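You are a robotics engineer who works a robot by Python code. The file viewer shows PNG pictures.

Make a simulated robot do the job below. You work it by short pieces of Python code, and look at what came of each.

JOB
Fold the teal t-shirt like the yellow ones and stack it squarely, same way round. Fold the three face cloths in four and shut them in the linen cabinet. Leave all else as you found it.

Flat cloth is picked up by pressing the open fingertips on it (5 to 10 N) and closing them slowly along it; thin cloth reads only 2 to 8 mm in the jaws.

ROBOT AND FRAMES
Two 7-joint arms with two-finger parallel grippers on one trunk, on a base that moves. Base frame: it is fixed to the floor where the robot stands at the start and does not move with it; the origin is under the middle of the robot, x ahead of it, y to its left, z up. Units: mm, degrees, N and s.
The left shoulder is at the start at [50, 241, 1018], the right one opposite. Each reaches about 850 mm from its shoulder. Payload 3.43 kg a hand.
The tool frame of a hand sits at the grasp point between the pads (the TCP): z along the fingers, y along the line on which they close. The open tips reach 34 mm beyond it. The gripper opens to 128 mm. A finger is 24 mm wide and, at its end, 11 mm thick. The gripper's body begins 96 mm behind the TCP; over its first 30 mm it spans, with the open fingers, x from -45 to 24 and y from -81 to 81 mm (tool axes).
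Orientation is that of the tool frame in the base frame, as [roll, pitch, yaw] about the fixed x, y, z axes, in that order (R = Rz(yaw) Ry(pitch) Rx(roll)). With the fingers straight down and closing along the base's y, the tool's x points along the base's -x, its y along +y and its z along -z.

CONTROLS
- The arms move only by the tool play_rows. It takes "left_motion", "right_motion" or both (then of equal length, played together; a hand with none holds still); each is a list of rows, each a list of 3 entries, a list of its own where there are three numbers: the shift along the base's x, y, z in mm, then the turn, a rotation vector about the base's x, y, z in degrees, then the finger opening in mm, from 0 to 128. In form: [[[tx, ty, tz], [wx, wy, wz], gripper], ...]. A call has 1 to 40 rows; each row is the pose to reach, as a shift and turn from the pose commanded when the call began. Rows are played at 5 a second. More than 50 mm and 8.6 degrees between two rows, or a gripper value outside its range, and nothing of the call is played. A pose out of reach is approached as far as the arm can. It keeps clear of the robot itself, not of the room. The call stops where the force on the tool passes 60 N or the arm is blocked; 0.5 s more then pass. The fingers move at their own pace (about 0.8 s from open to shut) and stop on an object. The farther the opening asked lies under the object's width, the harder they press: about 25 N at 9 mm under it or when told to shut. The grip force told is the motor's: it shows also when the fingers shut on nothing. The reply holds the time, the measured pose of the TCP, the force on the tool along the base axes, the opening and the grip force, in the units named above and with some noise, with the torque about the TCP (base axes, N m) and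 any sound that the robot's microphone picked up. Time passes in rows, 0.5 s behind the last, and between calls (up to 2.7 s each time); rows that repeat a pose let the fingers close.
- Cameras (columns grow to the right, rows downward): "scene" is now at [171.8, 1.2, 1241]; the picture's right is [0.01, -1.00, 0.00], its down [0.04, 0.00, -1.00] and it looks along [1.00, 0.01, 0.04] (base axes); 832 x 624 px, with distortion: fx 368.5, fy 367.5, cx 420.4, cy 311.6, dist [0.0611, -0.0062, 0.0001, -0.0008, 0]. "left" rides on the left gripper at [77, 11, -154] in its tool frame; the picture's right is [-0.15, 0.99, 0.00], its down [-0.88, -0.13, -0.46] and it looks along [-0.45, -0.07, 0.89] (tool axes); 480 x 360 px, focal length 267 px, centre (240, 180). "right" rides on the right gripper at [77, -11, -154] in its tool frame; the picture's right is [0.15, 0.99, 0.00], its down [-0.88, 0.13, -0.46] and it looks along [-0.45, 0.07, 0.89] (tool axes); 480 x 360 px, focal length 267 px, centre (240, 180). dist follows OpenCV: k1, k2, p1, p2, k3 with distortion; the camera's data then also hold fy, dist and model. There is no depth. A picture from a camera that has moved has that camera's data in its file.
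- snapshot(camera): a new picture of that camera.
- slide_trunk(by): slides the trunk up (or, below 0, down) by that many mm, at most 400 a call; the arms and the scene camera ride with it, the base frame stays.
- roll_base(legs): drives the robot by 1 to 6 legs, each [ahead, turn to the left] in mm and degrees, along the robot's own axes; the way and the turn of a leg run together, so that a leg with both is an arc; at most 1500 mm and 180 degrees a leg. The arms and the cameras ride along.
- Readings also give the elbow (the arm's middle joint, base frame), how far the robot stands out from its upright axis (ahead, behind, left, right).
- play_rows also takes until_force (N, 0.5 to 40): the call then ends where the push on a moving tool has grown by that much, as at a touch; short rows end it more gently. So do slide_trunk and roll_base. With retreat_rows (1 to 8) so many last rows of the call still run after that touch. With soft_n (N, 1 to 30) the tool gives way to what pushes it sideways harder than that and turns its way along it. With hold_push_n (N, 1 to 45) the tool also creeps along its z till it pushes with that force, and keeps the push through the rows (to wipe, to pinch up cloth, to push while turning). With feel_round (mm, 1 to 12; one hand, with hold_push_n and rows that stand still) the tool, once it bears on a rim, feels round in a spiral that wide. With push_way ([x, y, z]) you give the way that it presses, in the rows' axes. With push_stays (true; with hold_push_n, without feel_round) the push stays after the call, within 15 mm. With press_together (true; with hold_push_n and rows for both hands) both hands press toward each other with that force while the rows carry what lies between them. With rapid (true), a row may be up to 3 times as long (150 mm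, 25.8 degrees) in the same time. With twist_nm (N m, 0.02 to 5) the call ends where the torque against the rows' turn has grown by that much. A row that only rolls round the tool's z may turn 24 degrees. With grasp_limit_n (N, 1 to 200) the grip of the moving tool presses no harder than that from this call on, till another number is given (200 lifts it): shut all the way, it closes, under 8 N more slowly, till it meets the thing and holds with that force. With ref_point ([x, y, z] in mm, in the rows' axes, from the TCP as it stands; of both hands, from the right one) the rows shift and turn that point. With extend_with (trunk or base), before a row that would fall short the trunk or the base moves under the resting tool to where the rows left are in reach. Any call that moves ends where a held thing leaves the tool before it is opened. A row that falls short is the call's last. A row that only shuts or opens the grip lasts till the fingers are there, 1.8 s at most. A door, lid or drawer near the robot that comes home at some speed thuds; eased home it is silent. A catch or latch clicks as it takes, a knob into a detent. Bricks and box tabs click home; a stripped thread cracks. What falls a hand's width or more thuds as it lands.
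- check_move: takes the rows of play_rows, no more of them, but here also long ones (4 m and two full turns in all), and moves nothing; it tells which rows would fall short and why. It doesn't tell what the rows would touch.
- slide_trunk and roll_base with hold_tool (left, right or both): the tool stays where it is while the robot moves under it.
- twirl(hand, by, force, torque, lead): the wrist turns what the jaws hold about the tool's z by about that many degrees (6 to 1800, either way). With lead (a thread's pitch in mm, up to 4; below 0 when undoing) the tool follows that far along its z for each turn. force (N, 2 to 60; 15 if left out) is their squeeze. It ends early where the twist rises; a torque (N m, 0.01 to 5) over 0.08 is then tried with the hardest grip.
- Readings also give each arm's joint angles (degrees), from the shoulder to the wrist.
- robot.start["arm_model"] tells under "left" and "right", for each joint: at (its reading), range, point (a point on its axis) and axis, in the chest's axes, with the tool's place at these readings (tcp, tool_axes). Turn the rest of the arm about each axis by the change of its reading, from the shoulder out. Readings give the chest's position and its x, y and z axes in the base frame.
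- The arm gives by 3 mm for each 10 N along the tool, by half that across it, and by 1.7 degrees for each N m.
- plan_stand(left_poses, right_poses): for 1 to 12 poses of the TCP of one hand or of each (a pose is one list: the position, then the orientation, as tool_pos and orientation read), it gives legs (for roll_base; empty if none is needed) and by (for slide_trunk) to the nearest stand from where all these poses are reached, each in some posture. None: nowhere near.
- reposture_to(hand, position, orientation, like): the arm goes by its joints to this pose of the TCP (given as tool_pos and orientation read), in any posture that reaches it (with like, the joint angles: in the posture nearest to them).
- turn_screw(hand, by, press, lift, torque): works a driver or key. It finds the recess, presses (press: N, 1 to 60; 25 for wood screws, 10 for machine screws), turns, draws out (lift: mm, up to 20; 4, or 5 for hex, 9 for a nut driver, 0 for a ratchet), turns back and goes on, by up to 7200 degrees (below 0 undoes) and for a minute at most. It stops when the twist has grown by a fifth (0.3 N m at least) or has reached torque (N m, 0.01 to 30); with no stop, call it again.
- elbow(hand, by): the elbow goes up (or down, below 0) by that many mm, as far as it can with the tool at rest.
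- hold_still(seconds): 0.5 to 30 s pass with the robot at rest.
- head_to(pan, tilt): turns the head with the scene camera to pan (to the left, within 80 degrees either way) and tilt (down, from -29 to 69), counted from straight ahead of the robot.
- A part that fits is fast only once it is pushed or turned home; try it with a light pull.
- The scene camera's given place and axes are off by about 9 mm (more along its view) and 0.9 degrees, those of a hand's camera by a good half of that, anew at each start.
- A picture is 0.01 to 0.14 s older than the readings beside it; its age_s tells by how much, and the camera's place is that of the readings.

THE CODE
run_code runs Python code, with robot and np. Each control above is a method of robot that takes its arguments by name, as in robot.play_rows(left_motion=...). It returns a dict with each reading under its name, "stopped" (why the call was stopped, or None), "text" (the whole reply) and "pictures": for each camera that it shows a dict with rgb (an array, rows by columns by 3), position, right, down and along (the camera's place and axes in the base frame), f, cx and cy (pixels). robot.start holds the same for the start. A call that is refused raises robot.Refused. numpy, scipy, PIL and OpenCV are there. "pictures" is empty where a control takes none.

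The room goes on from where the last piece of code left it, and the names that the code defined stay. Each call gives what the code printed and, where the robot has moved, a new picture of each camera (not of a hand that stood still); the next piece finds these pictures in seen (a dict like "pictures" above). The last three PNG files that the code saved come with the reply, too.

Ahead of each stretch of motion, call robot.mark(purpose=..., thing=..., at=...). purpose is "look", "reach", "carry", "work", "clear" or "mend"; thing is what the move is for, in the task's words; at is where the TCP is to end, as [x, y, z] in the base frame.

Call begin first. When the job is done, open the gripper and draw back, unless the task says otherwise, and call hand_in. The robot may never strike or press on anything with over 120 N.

Request:
begin()

```text
The code runs in /workdir/runs/start0.
clock: 0.0
left_tool_pos: [425.9, 268.3, 999.4]
left_orientation: [-179.8, 0.0, 179.8]
left_force: [0.0, 0.0, 0.0]
left_torque: [0.0, 0.0, 0.0]
left_opening: 127.9
left_grasp_force: 0.1
left_joint angles: [-35.8, 133.9, 56.2, 96.8, 125.6, -95.3, 41.2]
left_elbow: [192.0, 453.0, 1196.0]
right_tool_pos: [434.6, -70.0, 999.8]
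right_orientation: [180.0, 0.0, 180.0]
right_force: [0.0, 0.0, 0.0]
right_torque: [0.0, 0.0, 0.0]
right_opening: 127.9
right_grasp_force: 0.1
right_joint angles: [125.6, 20.5, -98.6, 85.9, -57.1, 96.9, -115.1]
right_elbow: [293.0, -331.0, 1189.0]
trunk travel left (down, up): [-190.0, 211.0]
robot x, y, heading: [1.6, 0.3, 0.3]
stands out: [480.0, 280.0, 530.0, 400.0]
chest position: [0.0, 0.0, 1018.4]
chest axes: [[1.0, 0.0, 0.0], [0.0, 1.0, 0.0], [0.0, 0.0, 1.0]]
head pan, tilt: [0.7, -2.1]
at 0 s; pictures: scene, right, left
```

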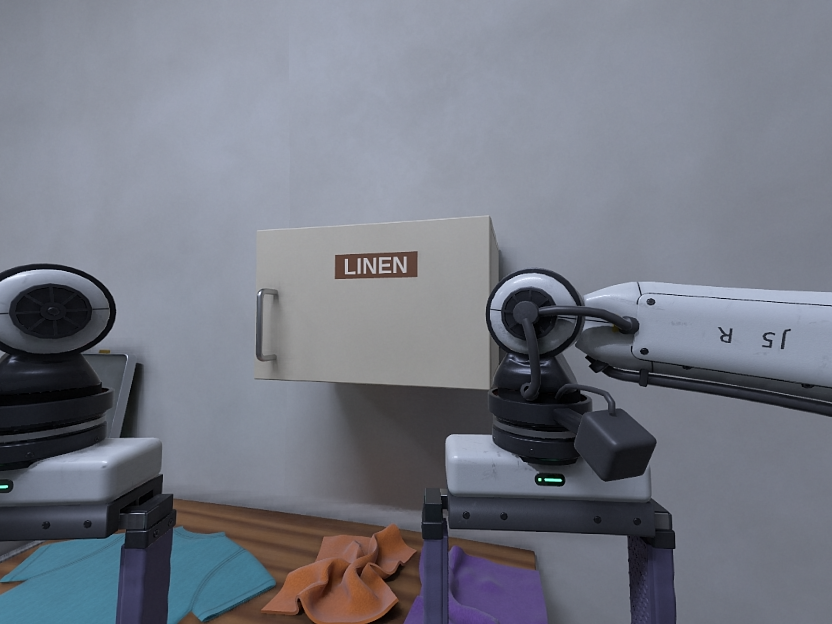

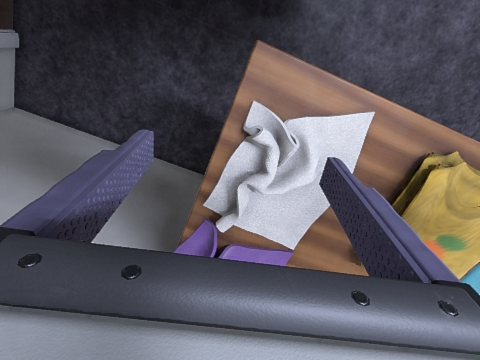

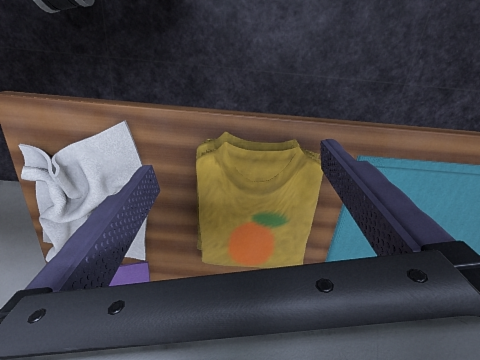

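```python
import json, os
print(robot.start.keys())
for k,v in robot.start['pictures'].items():
    print(k,{a:b for a,b in v.items() if a!='rgb'})
print(robot.start['arm_model'])
S0=robot.start['pictures']
robot.mark(purpose="look", thing="table", at=[426,268,999])
r=robot.head_to(pan=15,tilt=45)
print(r['text'])
```

```text
dict_keys(['stopped', 'text', 'clock', 'left_tool_pos', 'left_orientation', 'left_force', 'left_torque', 'left_opening', 'left_grasp_force', 'left_joint angles', 'left_elbow', 'right_tool_pos', 'right_orientation', 'right_force', 'right_torque', 'right_opening', 'right_grasp_force', 'right_joint angles', 'right_elbow', 'trunk travel left (down, up)', 'robot x, y, heading', 'stands out', 'chest position', 'chest axes', 'head pan, tilt', 'pictures', 'arm_model'])
scene {'position': array([1.718e+02, 1.200e+00, 1.241e+03]), 'right': array([ 0.0121, -0.9999,  0.    ]), 'down': array([ 3.740e-02,  5.000e-04, -9.993e-01]), 'along': array([0.9992, 0.0121, 0.0374]), 'f': 368.5, 'cx': 420.4, 'cy': 311.6, 'fy': 367.5, 'dist': array([ 0.0611, -0.0062,  0.0001, -0.0008,  0.    ]), 'model': 'radial', 'age_s': 0.032}
right {'position': array([ 356.8,  -80.6, 1154.7]), 'right': array([-0.1452,  0.9894,  0.    ]), 'down': array([0.8805, 0.1291, 0.4561]), 'along': array([ 0.4513,  0.0662, -0.8899]), 'f': 267.4, 'cx': 240.0, 'cy': 180.0, 'age_s': 0.03}
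left {'position': array([ 349.1,  279.8, 1153.9]), 'right': array([ 0.1499,  0.9887, -0.0025]), 'down': array([ 0.8796, -0.1321,  0.457 ]), 'along': array([ 0.4515, -0.0707, -0.8895]), 'f': 267.4, 'cx': 240.0, 'cy': 180.0, 'age_s': 0.023}
{'left': {'at': [-35.81, 133.86, 56.24, 96.79, 125.55, -95.27, 41.17], 'range': [[-66.0, 170.0], [-23.0, 147.0], [-147.0, 147.0], [2.0, 144.0], [-164.0, 164.0], [-115.0, 115.0], [-172.0, 172.0]], 'point': [[50.0, 176.8, 0.0], [50.0, 241.2, 0.0], [87.7, 308.2, 52.3], [191.7, 453.1, 177.4], [273.4, 403.0, 197.9], [426.0, 268.9, 217.0], [426.0, 268.8, 162.0]], 'axis': [[0.0, -1.0, 0.0], [0.811, 0.0, -0.5851], [-0.4054, -0.721, -0.5619], [0.4397, 0.3851, -0.8114], [-0.7479, 0.6572, -0.0934], [-0.6603, -0.751, 0.0023], [0.0003, 0.0028, 1.0]], 'slides': [False, False, False, False, False, False, False], 'tcp': [425.9, 268.3, -19.0], 'tool_axes': [[-1.0, 0.0027, 0.0003], [0.0027, 1.0, -0.0028], [-0.0003, -0.0028, -1.0]]}, 'right': {'at': [125.64, 20.49, -98.61, 85.86, -57.12, 96.88, -115.14], 'range': [[-66.0, 170.0], [-23.0, 147.0], [-147.0, 147.0], [2.0, 144.0], [-164.0, 164.0], [-115.0, 115.0], [-172.0, 172.0]], 'point': [[50.0, -176.7, 0.0], [50.0, -241.1, 0.0], [120.8, -273.7, 50.8], [293.4, -331.1, 170.8], [348.6, -253.2, 193.0], [434.8, -69.9, 217.3], [434.7, -69.9, 162.3]], 'axis': [[0.0, -1.0, 0.0], [0.5826, 0.0, -0.8127], [0.7613, -0.3501, 0.5458], [-0.5335, 0.1402, 0.8341], [0.4225, 0.8985, 0.1193], [-0.905, 0.4255, 0.0006], [-0.0008, -0.0002, -1.0]], 'slides': [False, False, False, False, False, False, False], 'tcp': [434.6, -70.0, -18.7], 'tool_axes': [[-1.0, 0.0007, 0.0008], [0.0007, 1.0, -0.0002], [-0.0008, -0.0002, -1.0]]}}
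clock: 1.6
left_tool_pos: [425.9, 268.3, 999.4]
left_orientation: [-179.8, 0.0, 179.8]
left_force: [0.0, 0.0, 0.1]
left_torque: [0.0, -0.01, 0.0]
left_opening: 127.9
left_grasp_force: 0.0
left_joint angles: [-35.8, 133.9, 56.2, 96.8, 125.6, -95.3, 41.2]
left_elbow: [192.0, 453.0, 1196.0]
right_tool_pos: [434.6, -70.0, 999.8]
right_orientation: [180.0, 0.0, 180.0]
right_force: [0.0, 0.0, -0.2]
right_torque: [-0.01, -0.01, 0.0]
right_opening: 127.9
right_grasp_force: 0.0
right_joint angles: [125.6, 20.5, -98.6, 85.9, -57.1, 96.9, -115.1]
right_elbow: [293.0, -331.0, 1189.0]
trunk travel left (down, up): [-190.0, 211.0]
robot x, y, heading: [1.6, 0.3, 0.3]
stands out: [480.0, 280.0, 530.0, 400.0]
chest position: [0.0, 0.0, 1018.4]
chest axes: [[1.0, 0.0, 0.0], [0.0, 1.0, 0.0], [0.0, 0.0, 1.0]]
head pan, tilt: [15.1, 45.0]
at 2 s; pictures: scene
```

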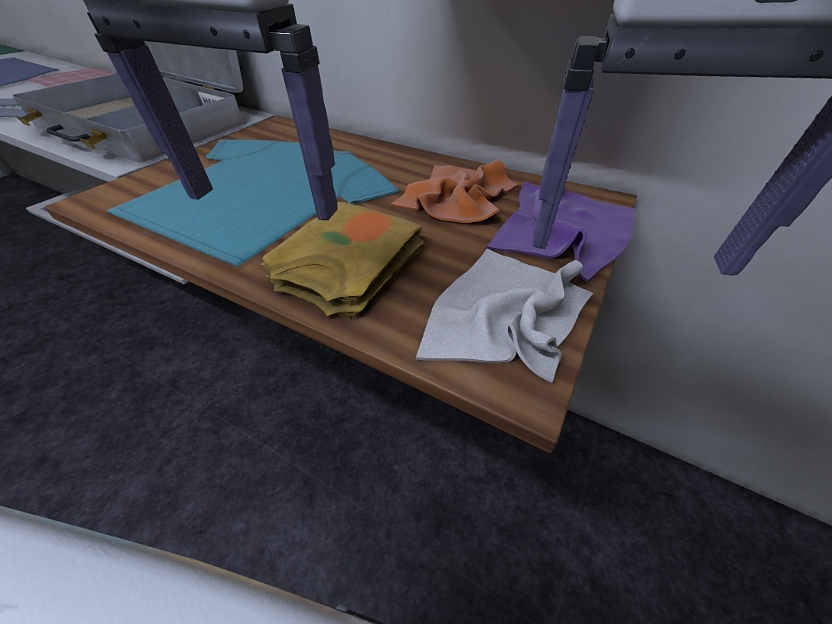

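```python
import cv2
from PIL import Image
from scipy.spatial.transform import Rotation as Rot
np.set_printoptions(precision=1,suppress=True)
def ray(p,u,v):
    K=np.array([[p['f'],0,p['cx']],[0,p.get('fy',p['f']),p['cy']],[0,0,1.]])
    d=np.array(p.get('dist',np.zeros(5)),float)
    xy=cv2.undistortPoints(np.array([[[u,v]]],float),K,d)[0,0]
    w=xy[0]*np.array(p['right'])+xy[1]*np.array(p['down'])+np.array(p['along'])
    return np.array(p['position'],float),w/np.linalg.norm(w)
def onz(p,u,v,z):
    o,w=ray(p,u,v); return o+w*(z-o[2])/w[2]
def proj(p,P):
    P=np.atleast_2d(np.array(P,float))-p['position']
    x=P@p['right']/(P@p['along']); y=P@p['down']/(P@p['along'])
    d=p.get('dist',np.zeros(5)); r2=x*x+y*y
    k=1+d[0]*r2+d[1]*r2**2+d[4]*r2**3
    xd=x*k+2*d[2]*x*y+d[3]*(r2+2*x*x); yd=y*k+d[2]*(r2+2*y*y)+2*d[3]*x*y
    return np.stack([p['f']*xd+p['cx'],p.get('fy',p['f'])*yd+p['cy']],1)
def tri(obs):
    A=np.zeros((3,3));b=np.zeros(3);R=[]
    for p,u,v in obs:
        o,w=ray(p,u,v);M=np.eye(3)-np.outer(w,w);A+=M;b+=M@o;R.append((o,M))
    X=np.linalg.solve(A,b)
    return X,[round(float(np.linalg.norm(M@(X-o))),1) for o,M in R]
def crop(p,box,name,s=3):
    x0,y0,x1,y1=box
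    im=cv2.resize(np.ascontiguousarray(p['rgb'][y0:y1,x0:x1]),None,fx=s,fy=s,interpolation=cv2.INTER_CUBIC)
    st=20 if s>=3 else 50
    for x in range((x0//st+1)*st,x1,st):
        X=int((x-x0+.5)*s); cv2.line(im,(X,0),(X,8),(255,255,0),1); cv2.putText(im,str(x),(X-12,20),0,0.38,(255,255,0),1)
    for y in range((y0//st+1)*st,y1,st):
        Y=int((y-y0+.5)*s); cv2.line(im,(0,Y),(8,Y),(255,255,0),1); cv2.putText(im,str(y),(10,Y+4),0,0.38,(255,255,0),1)
    Image.fromarray(im).save(name)
S1=seen['scene']
print({a:b for a,b in S1.items() if a!='rgb'})
print('white corner near-left',tri([(S1,416,358),(S0['right'],375,112),(S0['left'],125,121)]))
print('white corner near-right',tri([(S1,553,381),(S0['right'],253,101),(S0['left'],19,145)]))
print('white corner far-left',tri([(S1,487,249),(S0['right'],293,249)]))
print('table corner',tri([(S1,556,443),(S0['right'],258,40),(S0['left'],5,91)]))
print('teal near-right',tri([(S1,238,265),(S0['left'],359,157)]))
crop(S1,(20,100,440,340),'a.png',3)
crop(S0['left'],(150,100,390,300),'b.png',4)
```

```text
{'position': array([ 157.3,   23.5, 1157.2]), 'right': array([ 0.3, -1. ,  0. ]), 'down': array([-0.7, -0.2, -0.7]), 'along': array([ 0.7,  0.2, -0.7]), 'f': 368.5, 'cx': 420.4, 'cy': 311.6, 'fy': 367.5, 'dist': array([ 0.1, -0. ,  0. , -0. ,  0. ]), 'model': 'radial', 'age_s': 0.023}
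white corner near-left (array([417.5, 106.6, 799.4]), [8.3, 6.3, 5.5])
white corner near-right (array([427.5, -54.5, 797.7]), [7.5, 6.5, 5.5])
white corner far-left (array([634.6,  46.3, 825.4]), [0.9, 0.9])
table corner (array([358.9, -58.9, 776.8]), [13.3, 8.6, 10.4])
teal near-right (array([524.9, 421.8, 796.8]), [7.1, 7.1])
at 2 s; pictures: a.png, b.png
```

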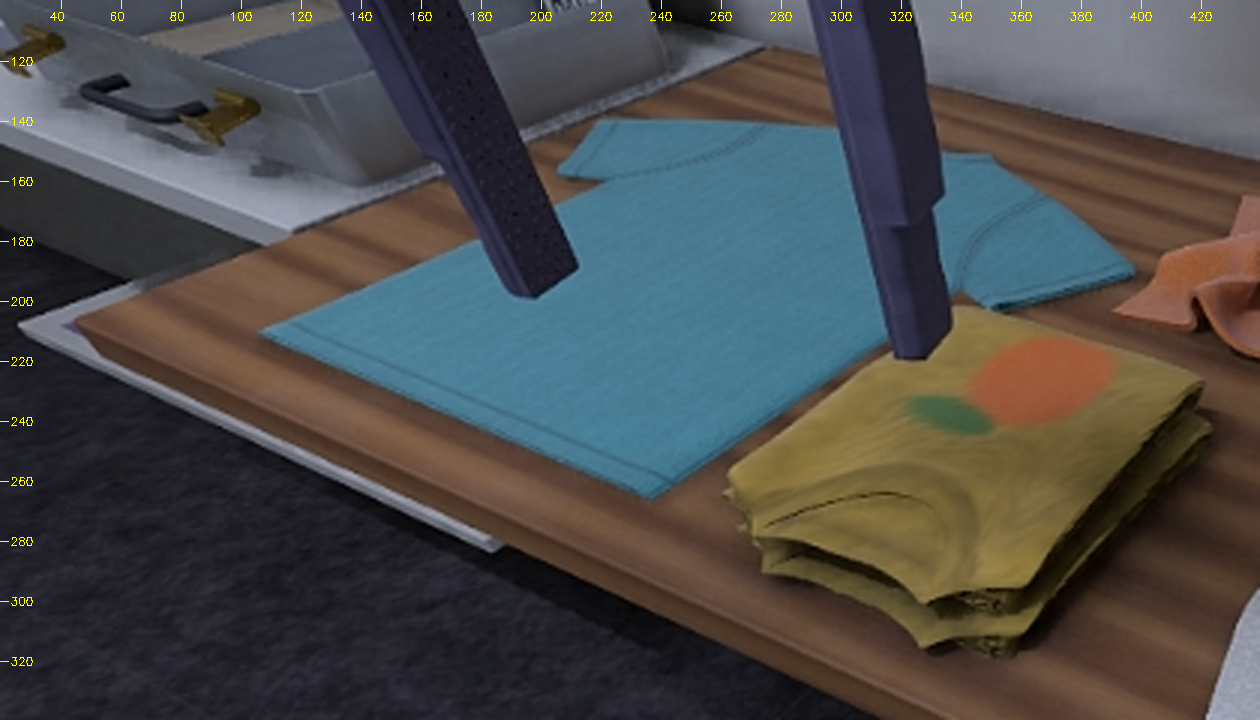

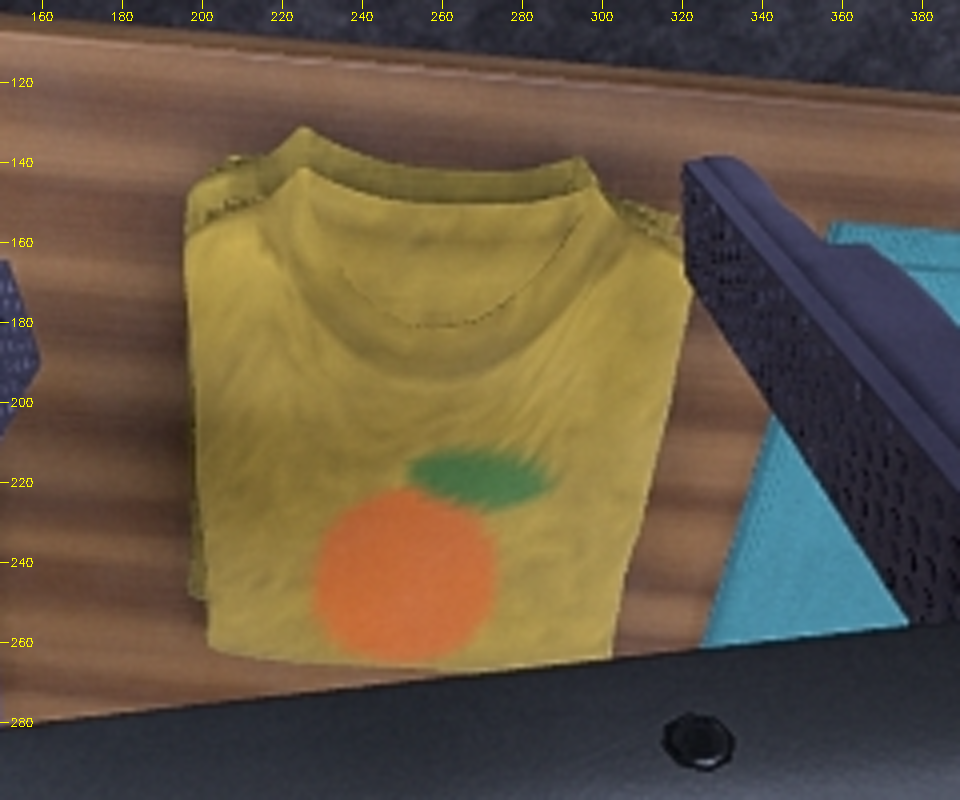

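```python
np.set_printoptions(precision=3,suppress=True)
def ortho(p,z,xr,yr,s=1.0,name=None,grid=50,frame=None):
    # picture: up = +x, left = +y  (in given frame: (origin xy, yaw deg))
    xs=np.arange(xr[1],xr[0],-1/s); ys=np.arange(yr[1],yr[0],-1/s)
    X,Y=np.meshgrid(xs,ys,indexing='ij')
    P=np.stack([X.ravel(),Y.ravel(),np.full(X.size,z)],1)
    if frame is not None:
        (ox,oy),a=frame; c,sn=np.cos(np.radians(a)),np.sin(np.radians(a))
        P=np.stack([ox+c*P[:,0]-sn*P[:,1],oy+sn*P[:,0]+c*P[:,1],P[:,2]],1)
    uv=proj(p,P); dep=(P-p['position'])@p['along']
    Q=(P-p['position']); rr=np.hypot(Q@p['right'],Q@p['down'])/np.maximum(dep,1e-3)
    uv[(dep<10)|(rr>1.7)]=-100
    im=cv2.remap(p['rgb'],uv[:,0].reshape(X.shape).astype('f4'),uv[:,1].reshape(X.shape).astype('f4'),cv2.INTER_CUBIC)
    im=np.ascontiguousarray(im)
    if grid:
        ov=im.copy()
        for x in range(int(np.ceil(xr[0]/grid))*grid,int(xr[1]),grid):
            r_=int(round((xr[1]-x)*s)); cv2.line(ov,(0,r_),(im.shape[1],r_),(255,255,255),1); cv2.putText(im,str(x),(2,r_-2),0,0.4,(255,255,0),1);cv2.putText(ov,str(x),(2,r_-2),0,0.4,(255,255,0),1)
        for y in range(int(np.ceil(yr[0]/grid))*grid,int(yr[1]),grid):
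            c_=int(round((yr[1]-y)*s)); cv2.line(ov,(c_,0),(c_,im.shape[0]),(255,255,255),1); cv2.putText(im,str(y),(c_+2,12),0,0.4,(255,255,0),1);cv2.putText(ov,str(y),(c_+2,12),0,0.4,(255,255,0),1)
        im=cv2.addWeighted(im,0.75,ov,0.25,0)
    if name: Image.fromarray(im).save(name)
    return im
ortho(S1,795,(300,1200),(-200,1100),1,'a.png')
ortho(S0['left'],795,(300,800),(-200,700),1,'b.png')
ortho(S0['right'],795,(300,800),(-200,700),1,'c.png')
```

```text
at 2 s; pictures: a.png, b.png, c.png
```

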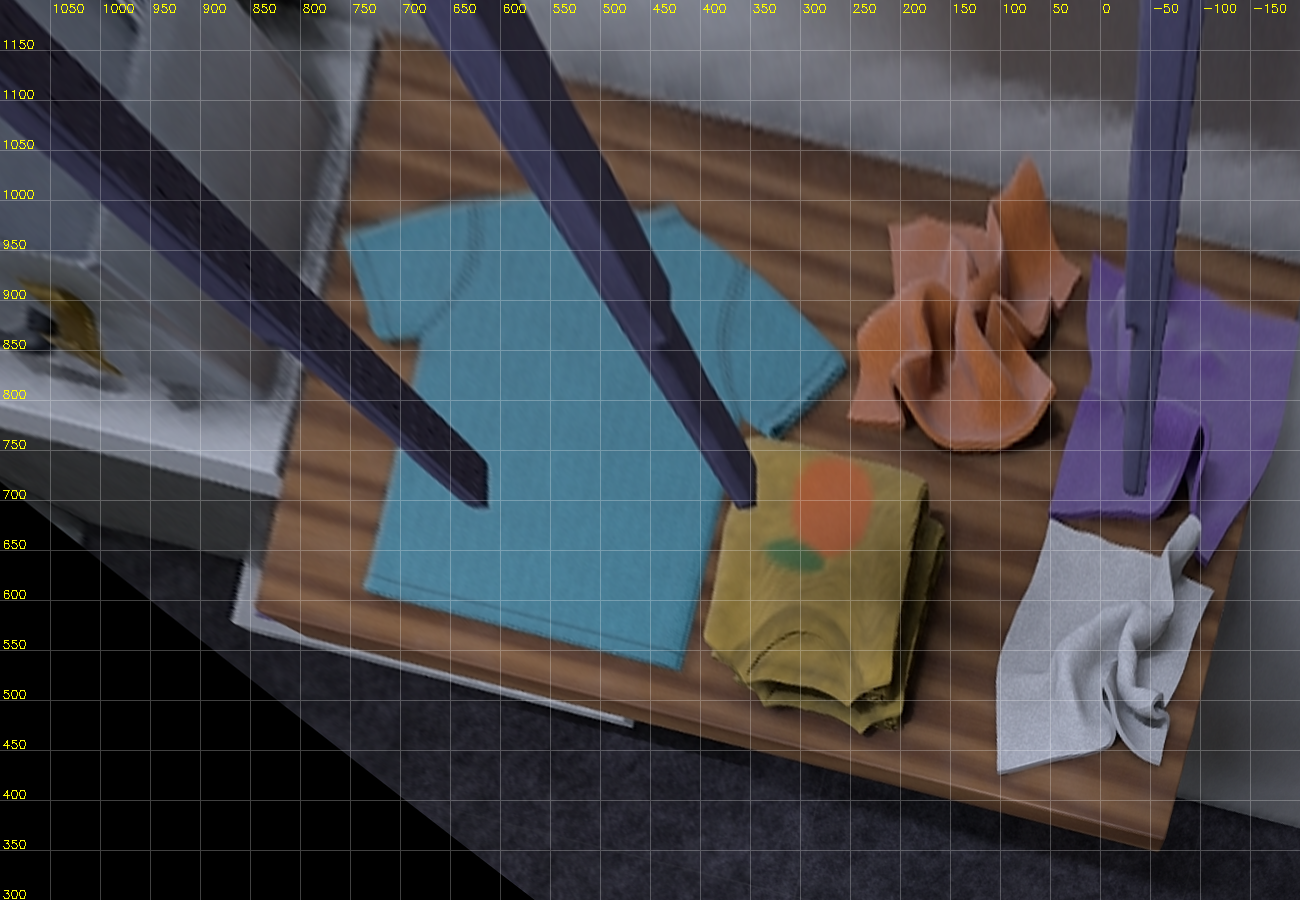

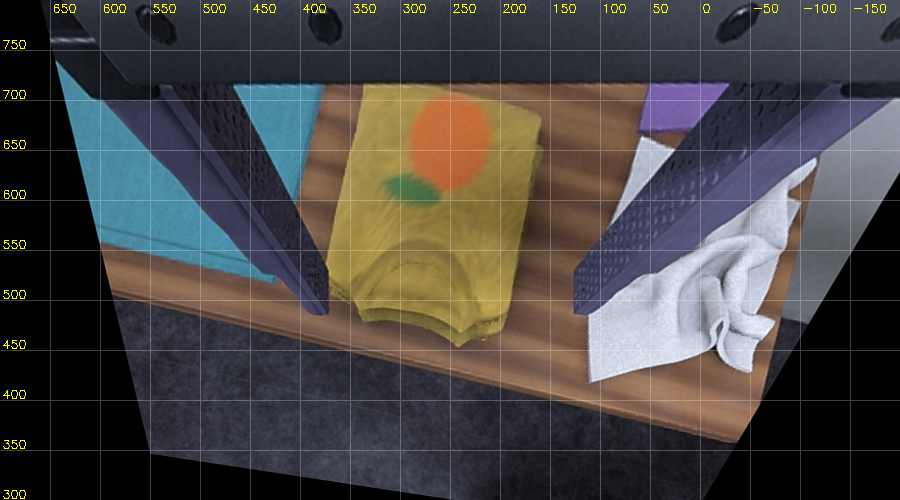

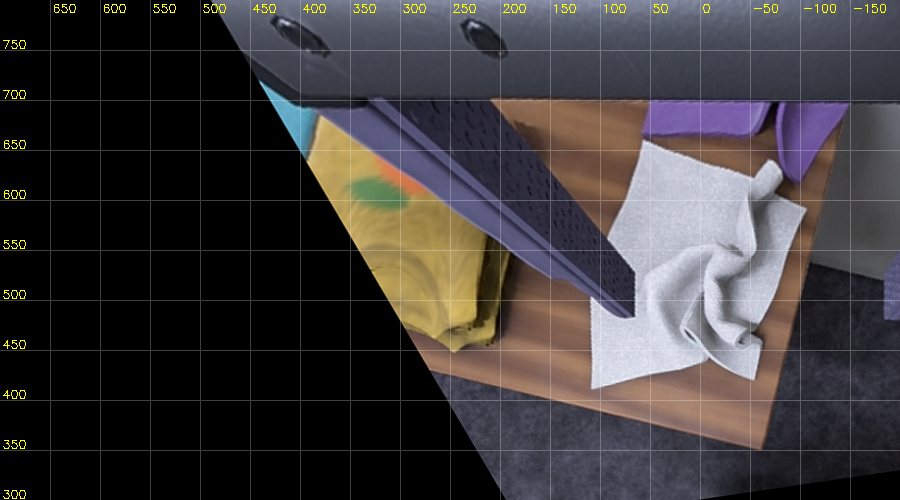

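```python
robot.mark(purpose="look", thing="floor in front of the teal t-shirt", at=[426,268,999])
r=robot.head_to(pan=52,tilt=45)
S2=robot.snapshot(camera='scene')['pictures']['scene']
print({a:b for a,b in S2.items() if a!='rgb'})
```

```text
{'position': array([ 125.7,   71.2, 1157.2]), 'right': array([ 0.788, -0.616,  0.   ]), 'down': array([-0.435, -0.557, -0.707]), 'along': array([ 0.436,  0.557, -0.707]), 'f': 368.5, 'cx': 420.4, 'cy': 311.6, 'fy': 367.5, 'dist': array([ 0.061, -0.006,  0.   , -0.001,  0.   ]), 'model': 'radial', 'age_s': 0.026}
at 3 s; pictures: scene
```

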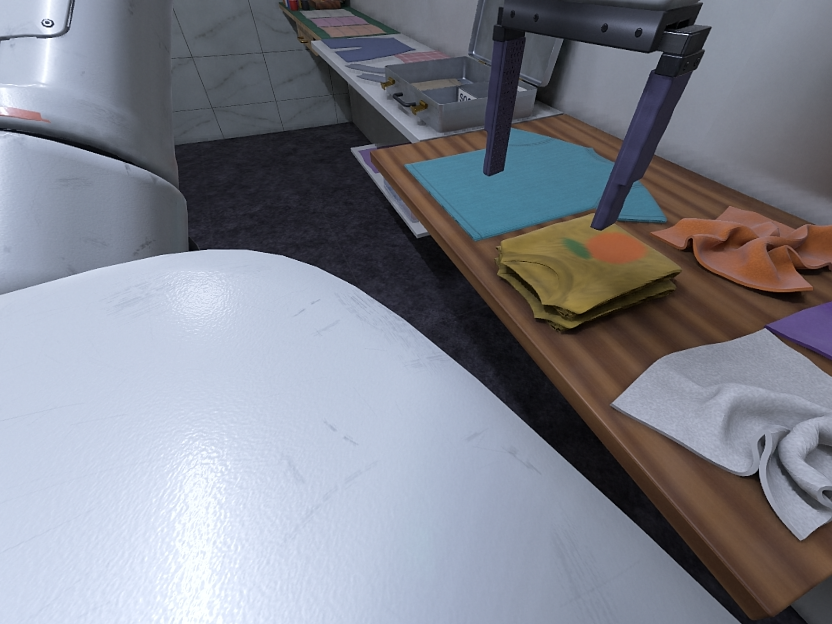

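```python
print('tray L',tri([(S1,27,209),(S2,351,149)]))
print('tray R',tri([(S1,185,283),(S2,417,237)]))
for z in (0,20,300): print(z,onz(S1,27,209,z),onz(S1,185,283,z),onz(S2,351,149,z),onz(S2,417,237,z))
print('table L',tri([(S1,45,207),(S2,370,151)]))
print('teal L',tri([(S1,107,211),(S2,404,165)]))
print('teal R',tri([(S1,238,265),(S2,475,240)]))
print('white',tri([(S1,416,358),(S2,610,405)]))
print('sleeve R',tri([(S1,399,191),(S2,668,221),(S0['scene'],277,584)]))
ortho(S2,795,(300,1200),(-200,1100),1,'a.png')
crop(S2,(330,100,700,350),'b.png',3)
```

```text
tray L (array([1264.917, 2243.004,  204.738]), [6.6, 6.6])
tray R (array([1148.521, 1408.369,   34.188]), [6.1, 6.1])
0 [1493.556 2700.146    0.   ] [1172.178 1441.24     0.   ] [1519.621 2729.688    0.   ] [1186.384 1458.227    0.   ]
20 [1470.462 2653.885   20.   ] [1154.638 1416.737   20.   ] [1495.53  2683.742   20.   ] [1168.052 1434.255   20.   ]
300 [1147.137 2006.235  300.   ] [ 909.075 1073.696  300.   ] [1158.252 2040.485  300.   ] [ 911.406 1098.645  300.   ]
table L (array([ 703.253, 1054.484,  704.47 ]), [4.1, 4.1])
teal L (array([719.079, 904.058, 710.896]), [3.5, 3.5])
teal R (array([653.841, 547.643, 681.64 ]), [2.6, 2.6])
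white (array([513.954, 127.596, 681.805]), [1.8, 1.8])
sleeve R (array([905.858, 279.455, 757.483]), [4.0, 5.2, 2.2])
at 3 s; pictures: a.png, b.png
```

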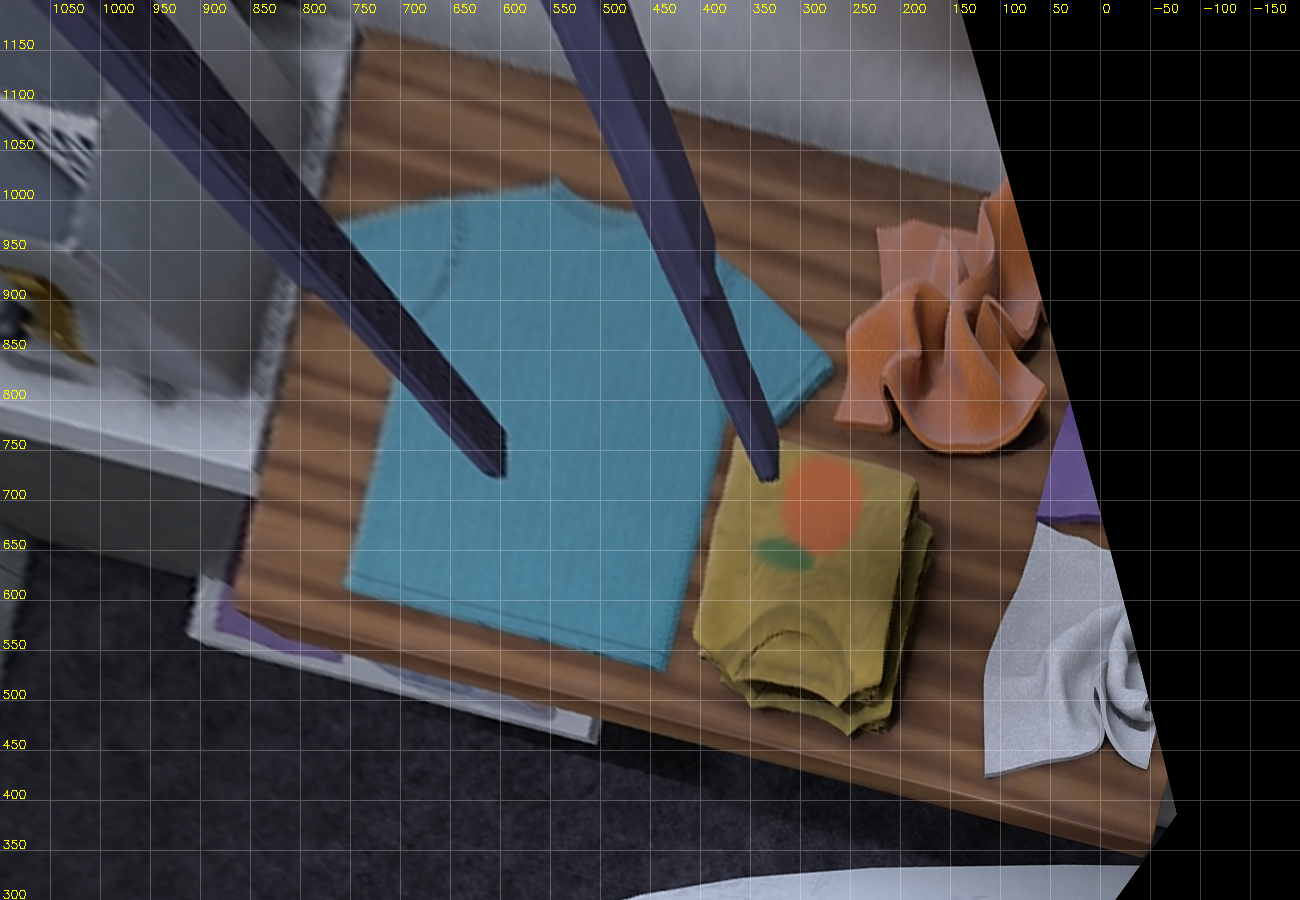

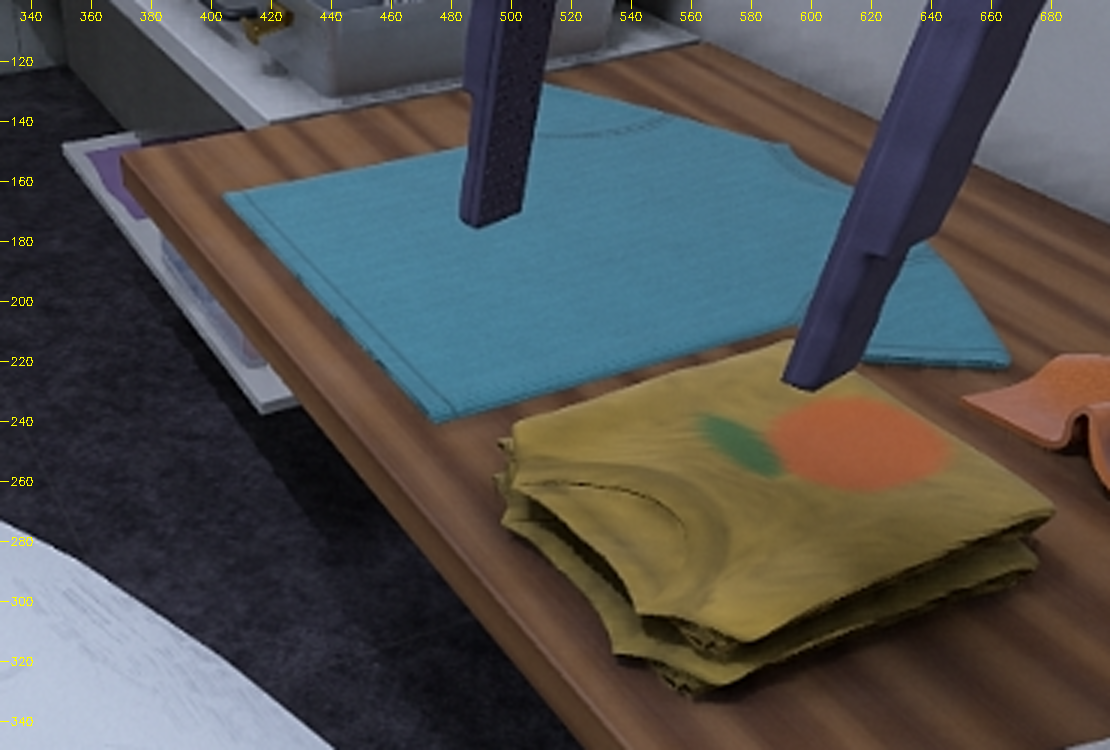

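```python
for z in (1120,1100,1080,1060,1040,1000):
    print(z,onz(S1,0,505,z)[:2],onz(S1,200,562,z)[:2],onz(S1,340,607,z)[:2],'|',onz(S2,450,352,z)[:2],onz(S2,600,490,z)[:2],onz(S2,740,624,z)[:2])
crop(S0['scene'],(230,190,530,410),'a.png',4)
crop(S1,(140,140,400,260),'b.png',5)
crop(S1,(500,200,780,300),'c.png',5)
try:
    print(robot.plan_stand(left_poses=[[985,565,830,180,0,165.5]],right_poses=[[950,425,830,180,0,165.5]]))
except Exception as e: print(e)
```

```text
1120 [159.857  63.007] [160.12   43.132] [160.256  30.736] | [147.089  92.376] [147.278  71.226] [147.074  59.862]
1100 [161.232  84.247] [161.635  53.687] [161.845  34.627] | [158.588 103.76 ] [158.879  71.239] [158.565  53.766]
1080 [162.607 105.488] [163.151  64.242] [163.434  38.517] | [170.087 115.145] [170.48   71.253] [170.057  47.67 ]
1060 [163.982 126.728] [164.667  74.797] [165.023  42.408] | [181.586 126.53 ] [182.081  71.267] [181.548  41.575]
1040 [165.357 147.968] [166.183  85.352] [166.612  46.298] | [193.085 137.914] [193.682  71.281] [193.04   35.479]
1000 [168.107 190.449] [169.215 106.462] [169.791  54.079] | [216.084 160.684] [216.884  71.308] [216.022  23.287]
{'stopped': None, 'text': 'legs: None\nby: None', 'legs': None, 'by': None, 'pictures': {}}
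at 3 s; pictures: scene, a.png, b.png, c.png
```

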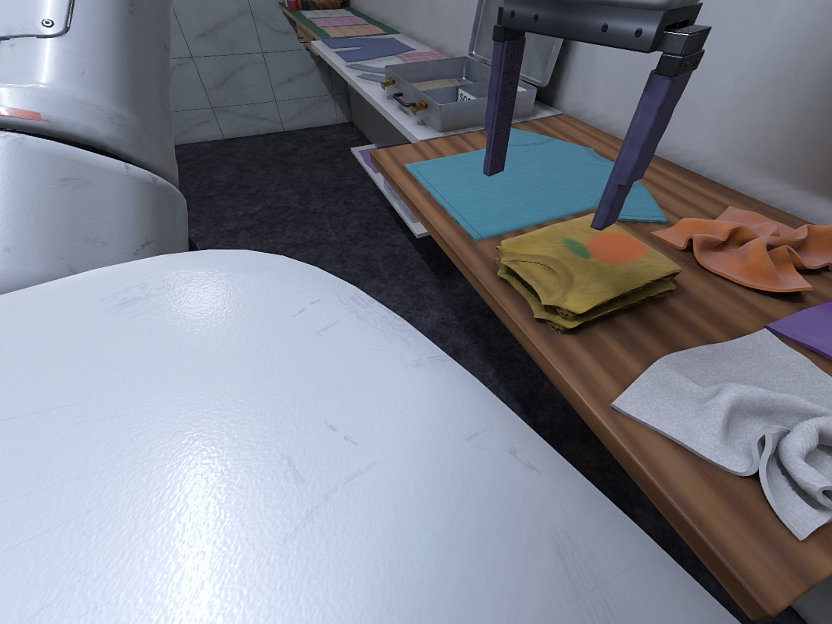

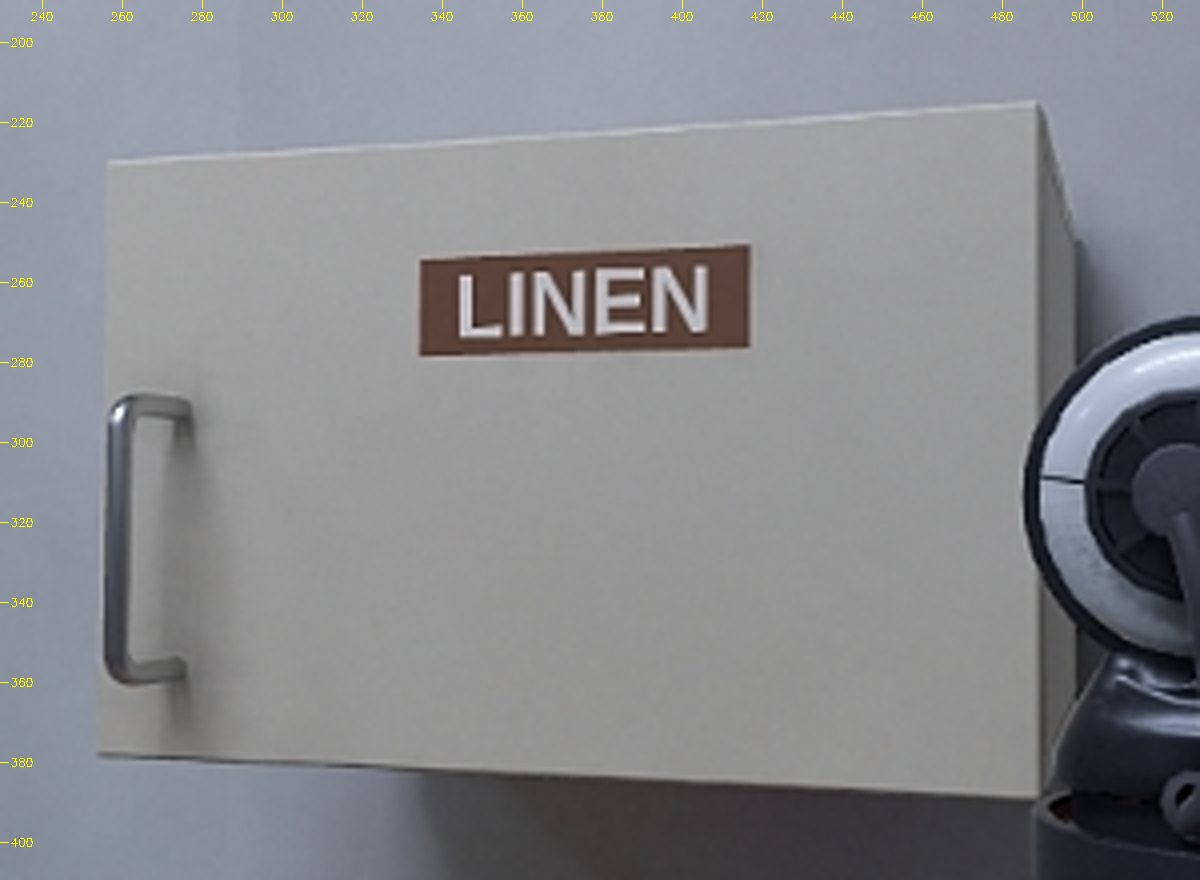

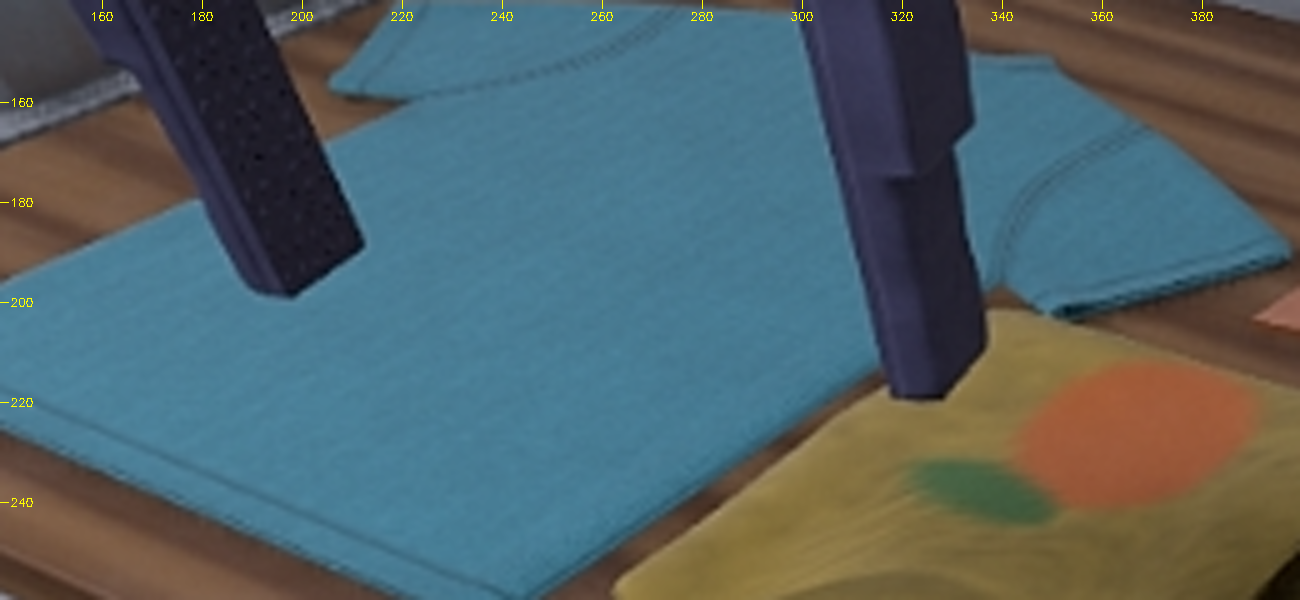

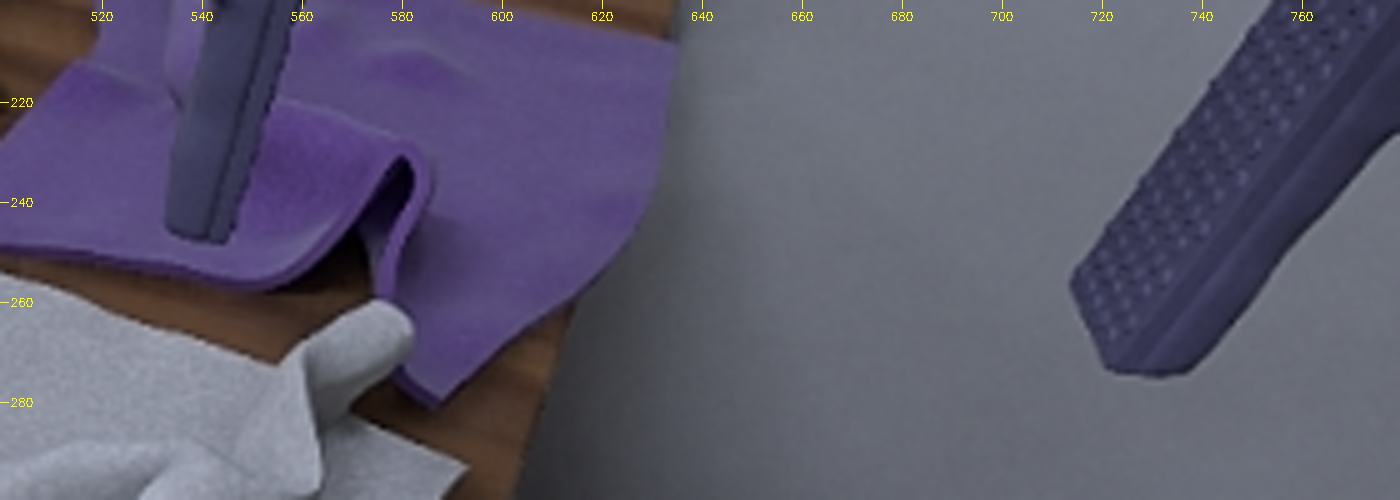

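```python
TO=np.array([352.,-58.]); TA=-14.5
def Rz(a): return Rot.from_euler('z',a,degrees=True).as_matrix()
def T2B(u,v,z=0): return Rz(TA)@np.array([u,v,z],float)+np.array([TO[0],TO[1],0])
def B2T(P):
    P=np.array(P,float); 
    if len(P)==2: P=np.append(P,0)
    return Rz(-TA)@(P-np.array([TO[0],TO[1],0]))
RD=np.diag([-1.,1,-1])
def ori(yaw=0,tilt=0,tdir=0):
    # fingers down, closing along table v turned by yaw; fingers leaned by tilt toward table direction tdir (0 = away from the robot)
    ax=Rz(TA+tdir)@np.array([0,-1.,0])
    return Rot.from_rotvec(ax*np.radians(tilt)).as_matrix()@Rz(TA+yaw)@RD
def rpy(R): return list(Rot.from_matrix(R).as_euler('xyz',degrees=True))
def pose(P,R): return [float(x) for x in list(P)+rpy(R)]
def legs_end(legs,x=1.6,y=0.3,h=0.3):
    for d,t in legs:
        if abs(t)<1e-6: x+=d*np.cos(np.radians(h)); y+=d*np.sin(np.radians(h))
        else:
            r=d/np.radians(t); x+=r*(np.sin(np.radians(h+t))-np.sin(np.radians(h))); y-=r*(np.cos(np.radians(h+t))-np.cos(np.radians(h))); h+=t
    return x,y,h
for u in (250,300,350,400,450):
  for tilt in (0,15,30):
    r=robot.plan_stand(left_poses=[pose(T2B(u,765,830),ori(0,tilt))],right_poses=[pose(T2B(u,615,830),ori(0,tilt))])
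    if r['legs'] is not None:
        e=legs_end(r['legs']); print(u,tilt,r['legs'],r['by'],B2T(e[:2])[:2],round(e[2]-TA,1))
    else: print(u,tilt,None)
```

```text
250 0 [[0.0, 56.3], [540.8, 0.0], [0.0, -56.3]] 100.0 [-178.662  480.353] 14.8
250 15 [[0.0, 66.8], [571.2, 0.0], [0.0, -66.8]] 0.0 [-270.393  533.782] 14.8
250 30 [[0.0, 63.4], [503.1, 0.0], [0.0, -63.4]] 0.0 [-250.954  461.178] 14.8
300 0 [[0.0, 60.3], [604.7, 0.0], [0.0, -60.3]] 0.0 [-198.348  553.077] 14.8
300 15 [[0.0, 56.3], [540.8, 0.0], [0.0, -56.3]] 100.0 [-178.662  480.353] 14.8
300 30 [[0.0, 66.8], [571.2, 0.0], [0.0, -66.8]] 0.0 [-270.393  533.782] 14.8
350 0 [[0.0, 58.0], [707.5, 0.0], [0.0, -73.0]] 100.0 [-144.623  644.569] -0.2
350 15 [[0.0, 60.3], [604.7, 0.0], [0.0, -60.3]] 0.0 [-198.348  553.077] 14.8
350 30 [[0.0, 56.3], [540.8, 0.0], [0.0, -56.3]] 100.0 [-178.662  480.353] 14.8
400 0 [[0.0, 58.0], [707.5, 0.0], [0.0, -73.0]] 100.0 [-144.623  644.569] -0.2
400 15 [[0.0, 58.0], [707.5, 0.0], [0.0, -73.0]] 100.0 [-144.623  644.569] -0.2
400 30 [[0.0, 60.3], [604.7, 0.0], [0.0, -60.3]] 0.0 [-198.348  553.077] 14.8
450 0 None
450 15 [[0.0, 58.0], [707.5, 0.0], [0.0, -73.0]] 100.0 [-144.623  644.569] -0.2
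450 30 [[0.0, 58.0], [707.5, 0.0], [0.0, -73.0]] 100.0 [-144.623  644.569] -0.2
at 3 s; pictures: scene
```

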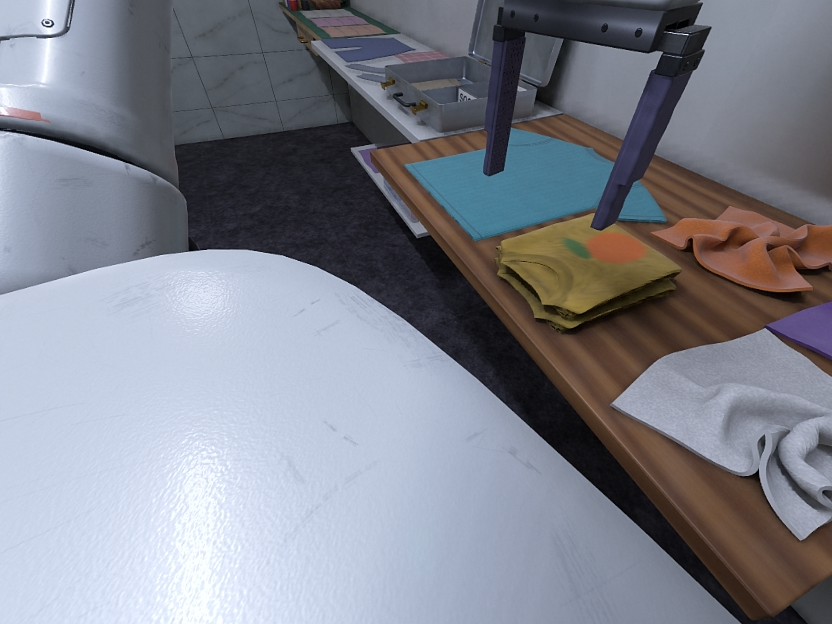

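```python
import time
legs=[[0,75.2],[590,0],[157,-90]]
e=legs_end(legs); print(e,B2T(e[:2]))
robot.mark(purpose="reach", thing="teal t-shirt", at=[float(x) for x in T2B(175,925,999)])
r=robot.roll_base(legs=legs)
print(r['text'])
r=robot.head_to(pan=0,tilt=48)
print(B2T(r['robot x, y, heading'][:2]))
```

```text
(np.float64(271.11519267681444), np.float64(643.2474836952063), -14.5) [-253.887  658.659    0.   ]
clock: 13.5
left_tool_pos: [733.1, 815.3, 999.6]
left_orientation: [-179.9, 0.0, 166.5]
left_force: [0.4, 0.8, -1.0]
left_torque: [-0.14, 0.01, -0.12]
left_opening: 127.9
left_grasp_force: 0.0
left_joint angles: [-35.7, 133.9, 56.1, 96.8, 125.6, -95.3, 41.1]
left_elbow: [548.0, 1049.0, 1196.0]
right_tool_pos: [663.8, 484.1, 999.6]
right_orientation: [180.0, 0.0, 166.6]
right_force: [-0.2, -0.9, -1.2]
right_torque: [0.25, -0.09, -0.1]
right_opening: 127.9
right_grasp_force: 0.0
right_joint angles: [125.5, 20.5, -98.5, 85.8, -57.2, 96.9, -115.1]
right_elbow: [466.0, 262.0, 1189.0]
trunk travel left (down, up): [-190.0, 211.0]
robot x, y, heading: [256.2, 652.0, -13.3]
stands out: [480.0, 280.0, 530.0, 400.0]
chest position: [256.9, 652.3, 1018.4]
chest axes: [[0.973, -0.2307, 0.0001], [0.2307, 0.973, -0.0001], [-0.0001, 0.0001, 1.0]]
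head pan, tilt: [52.0, 45.0]
[-270.518  663.398    0.   ]
at 15 s; pictures: scene, right, left
```

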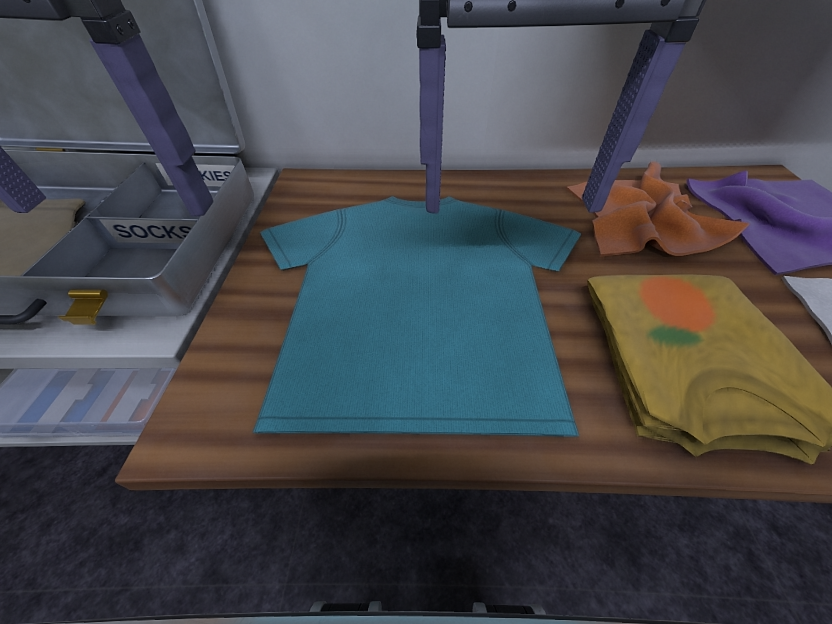

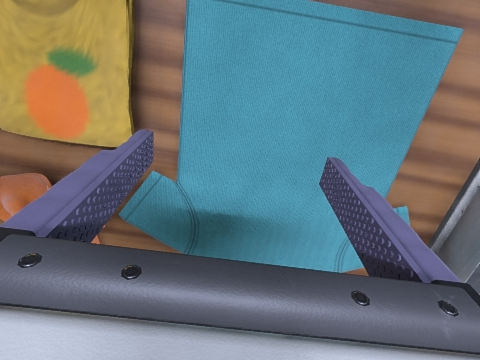

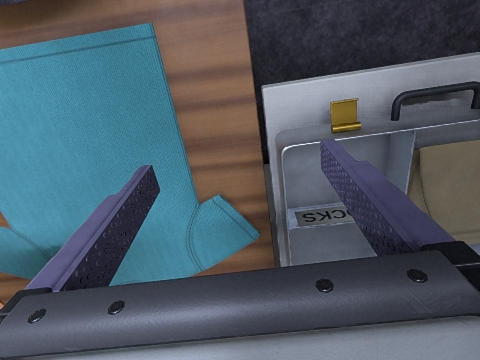

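```python
S3=seen['scene'];R3=seen['right'];L3=seen['left']
st3=r
crop(S3,(230,170,620,450),'a.png',3)
crop(R3,(80,0,480,280),'b.png',3)
crop(L3,(0,0,400,290),'c.png',3)
```

```text
at 15 s; pictures: a.png, b.png, c.png
```

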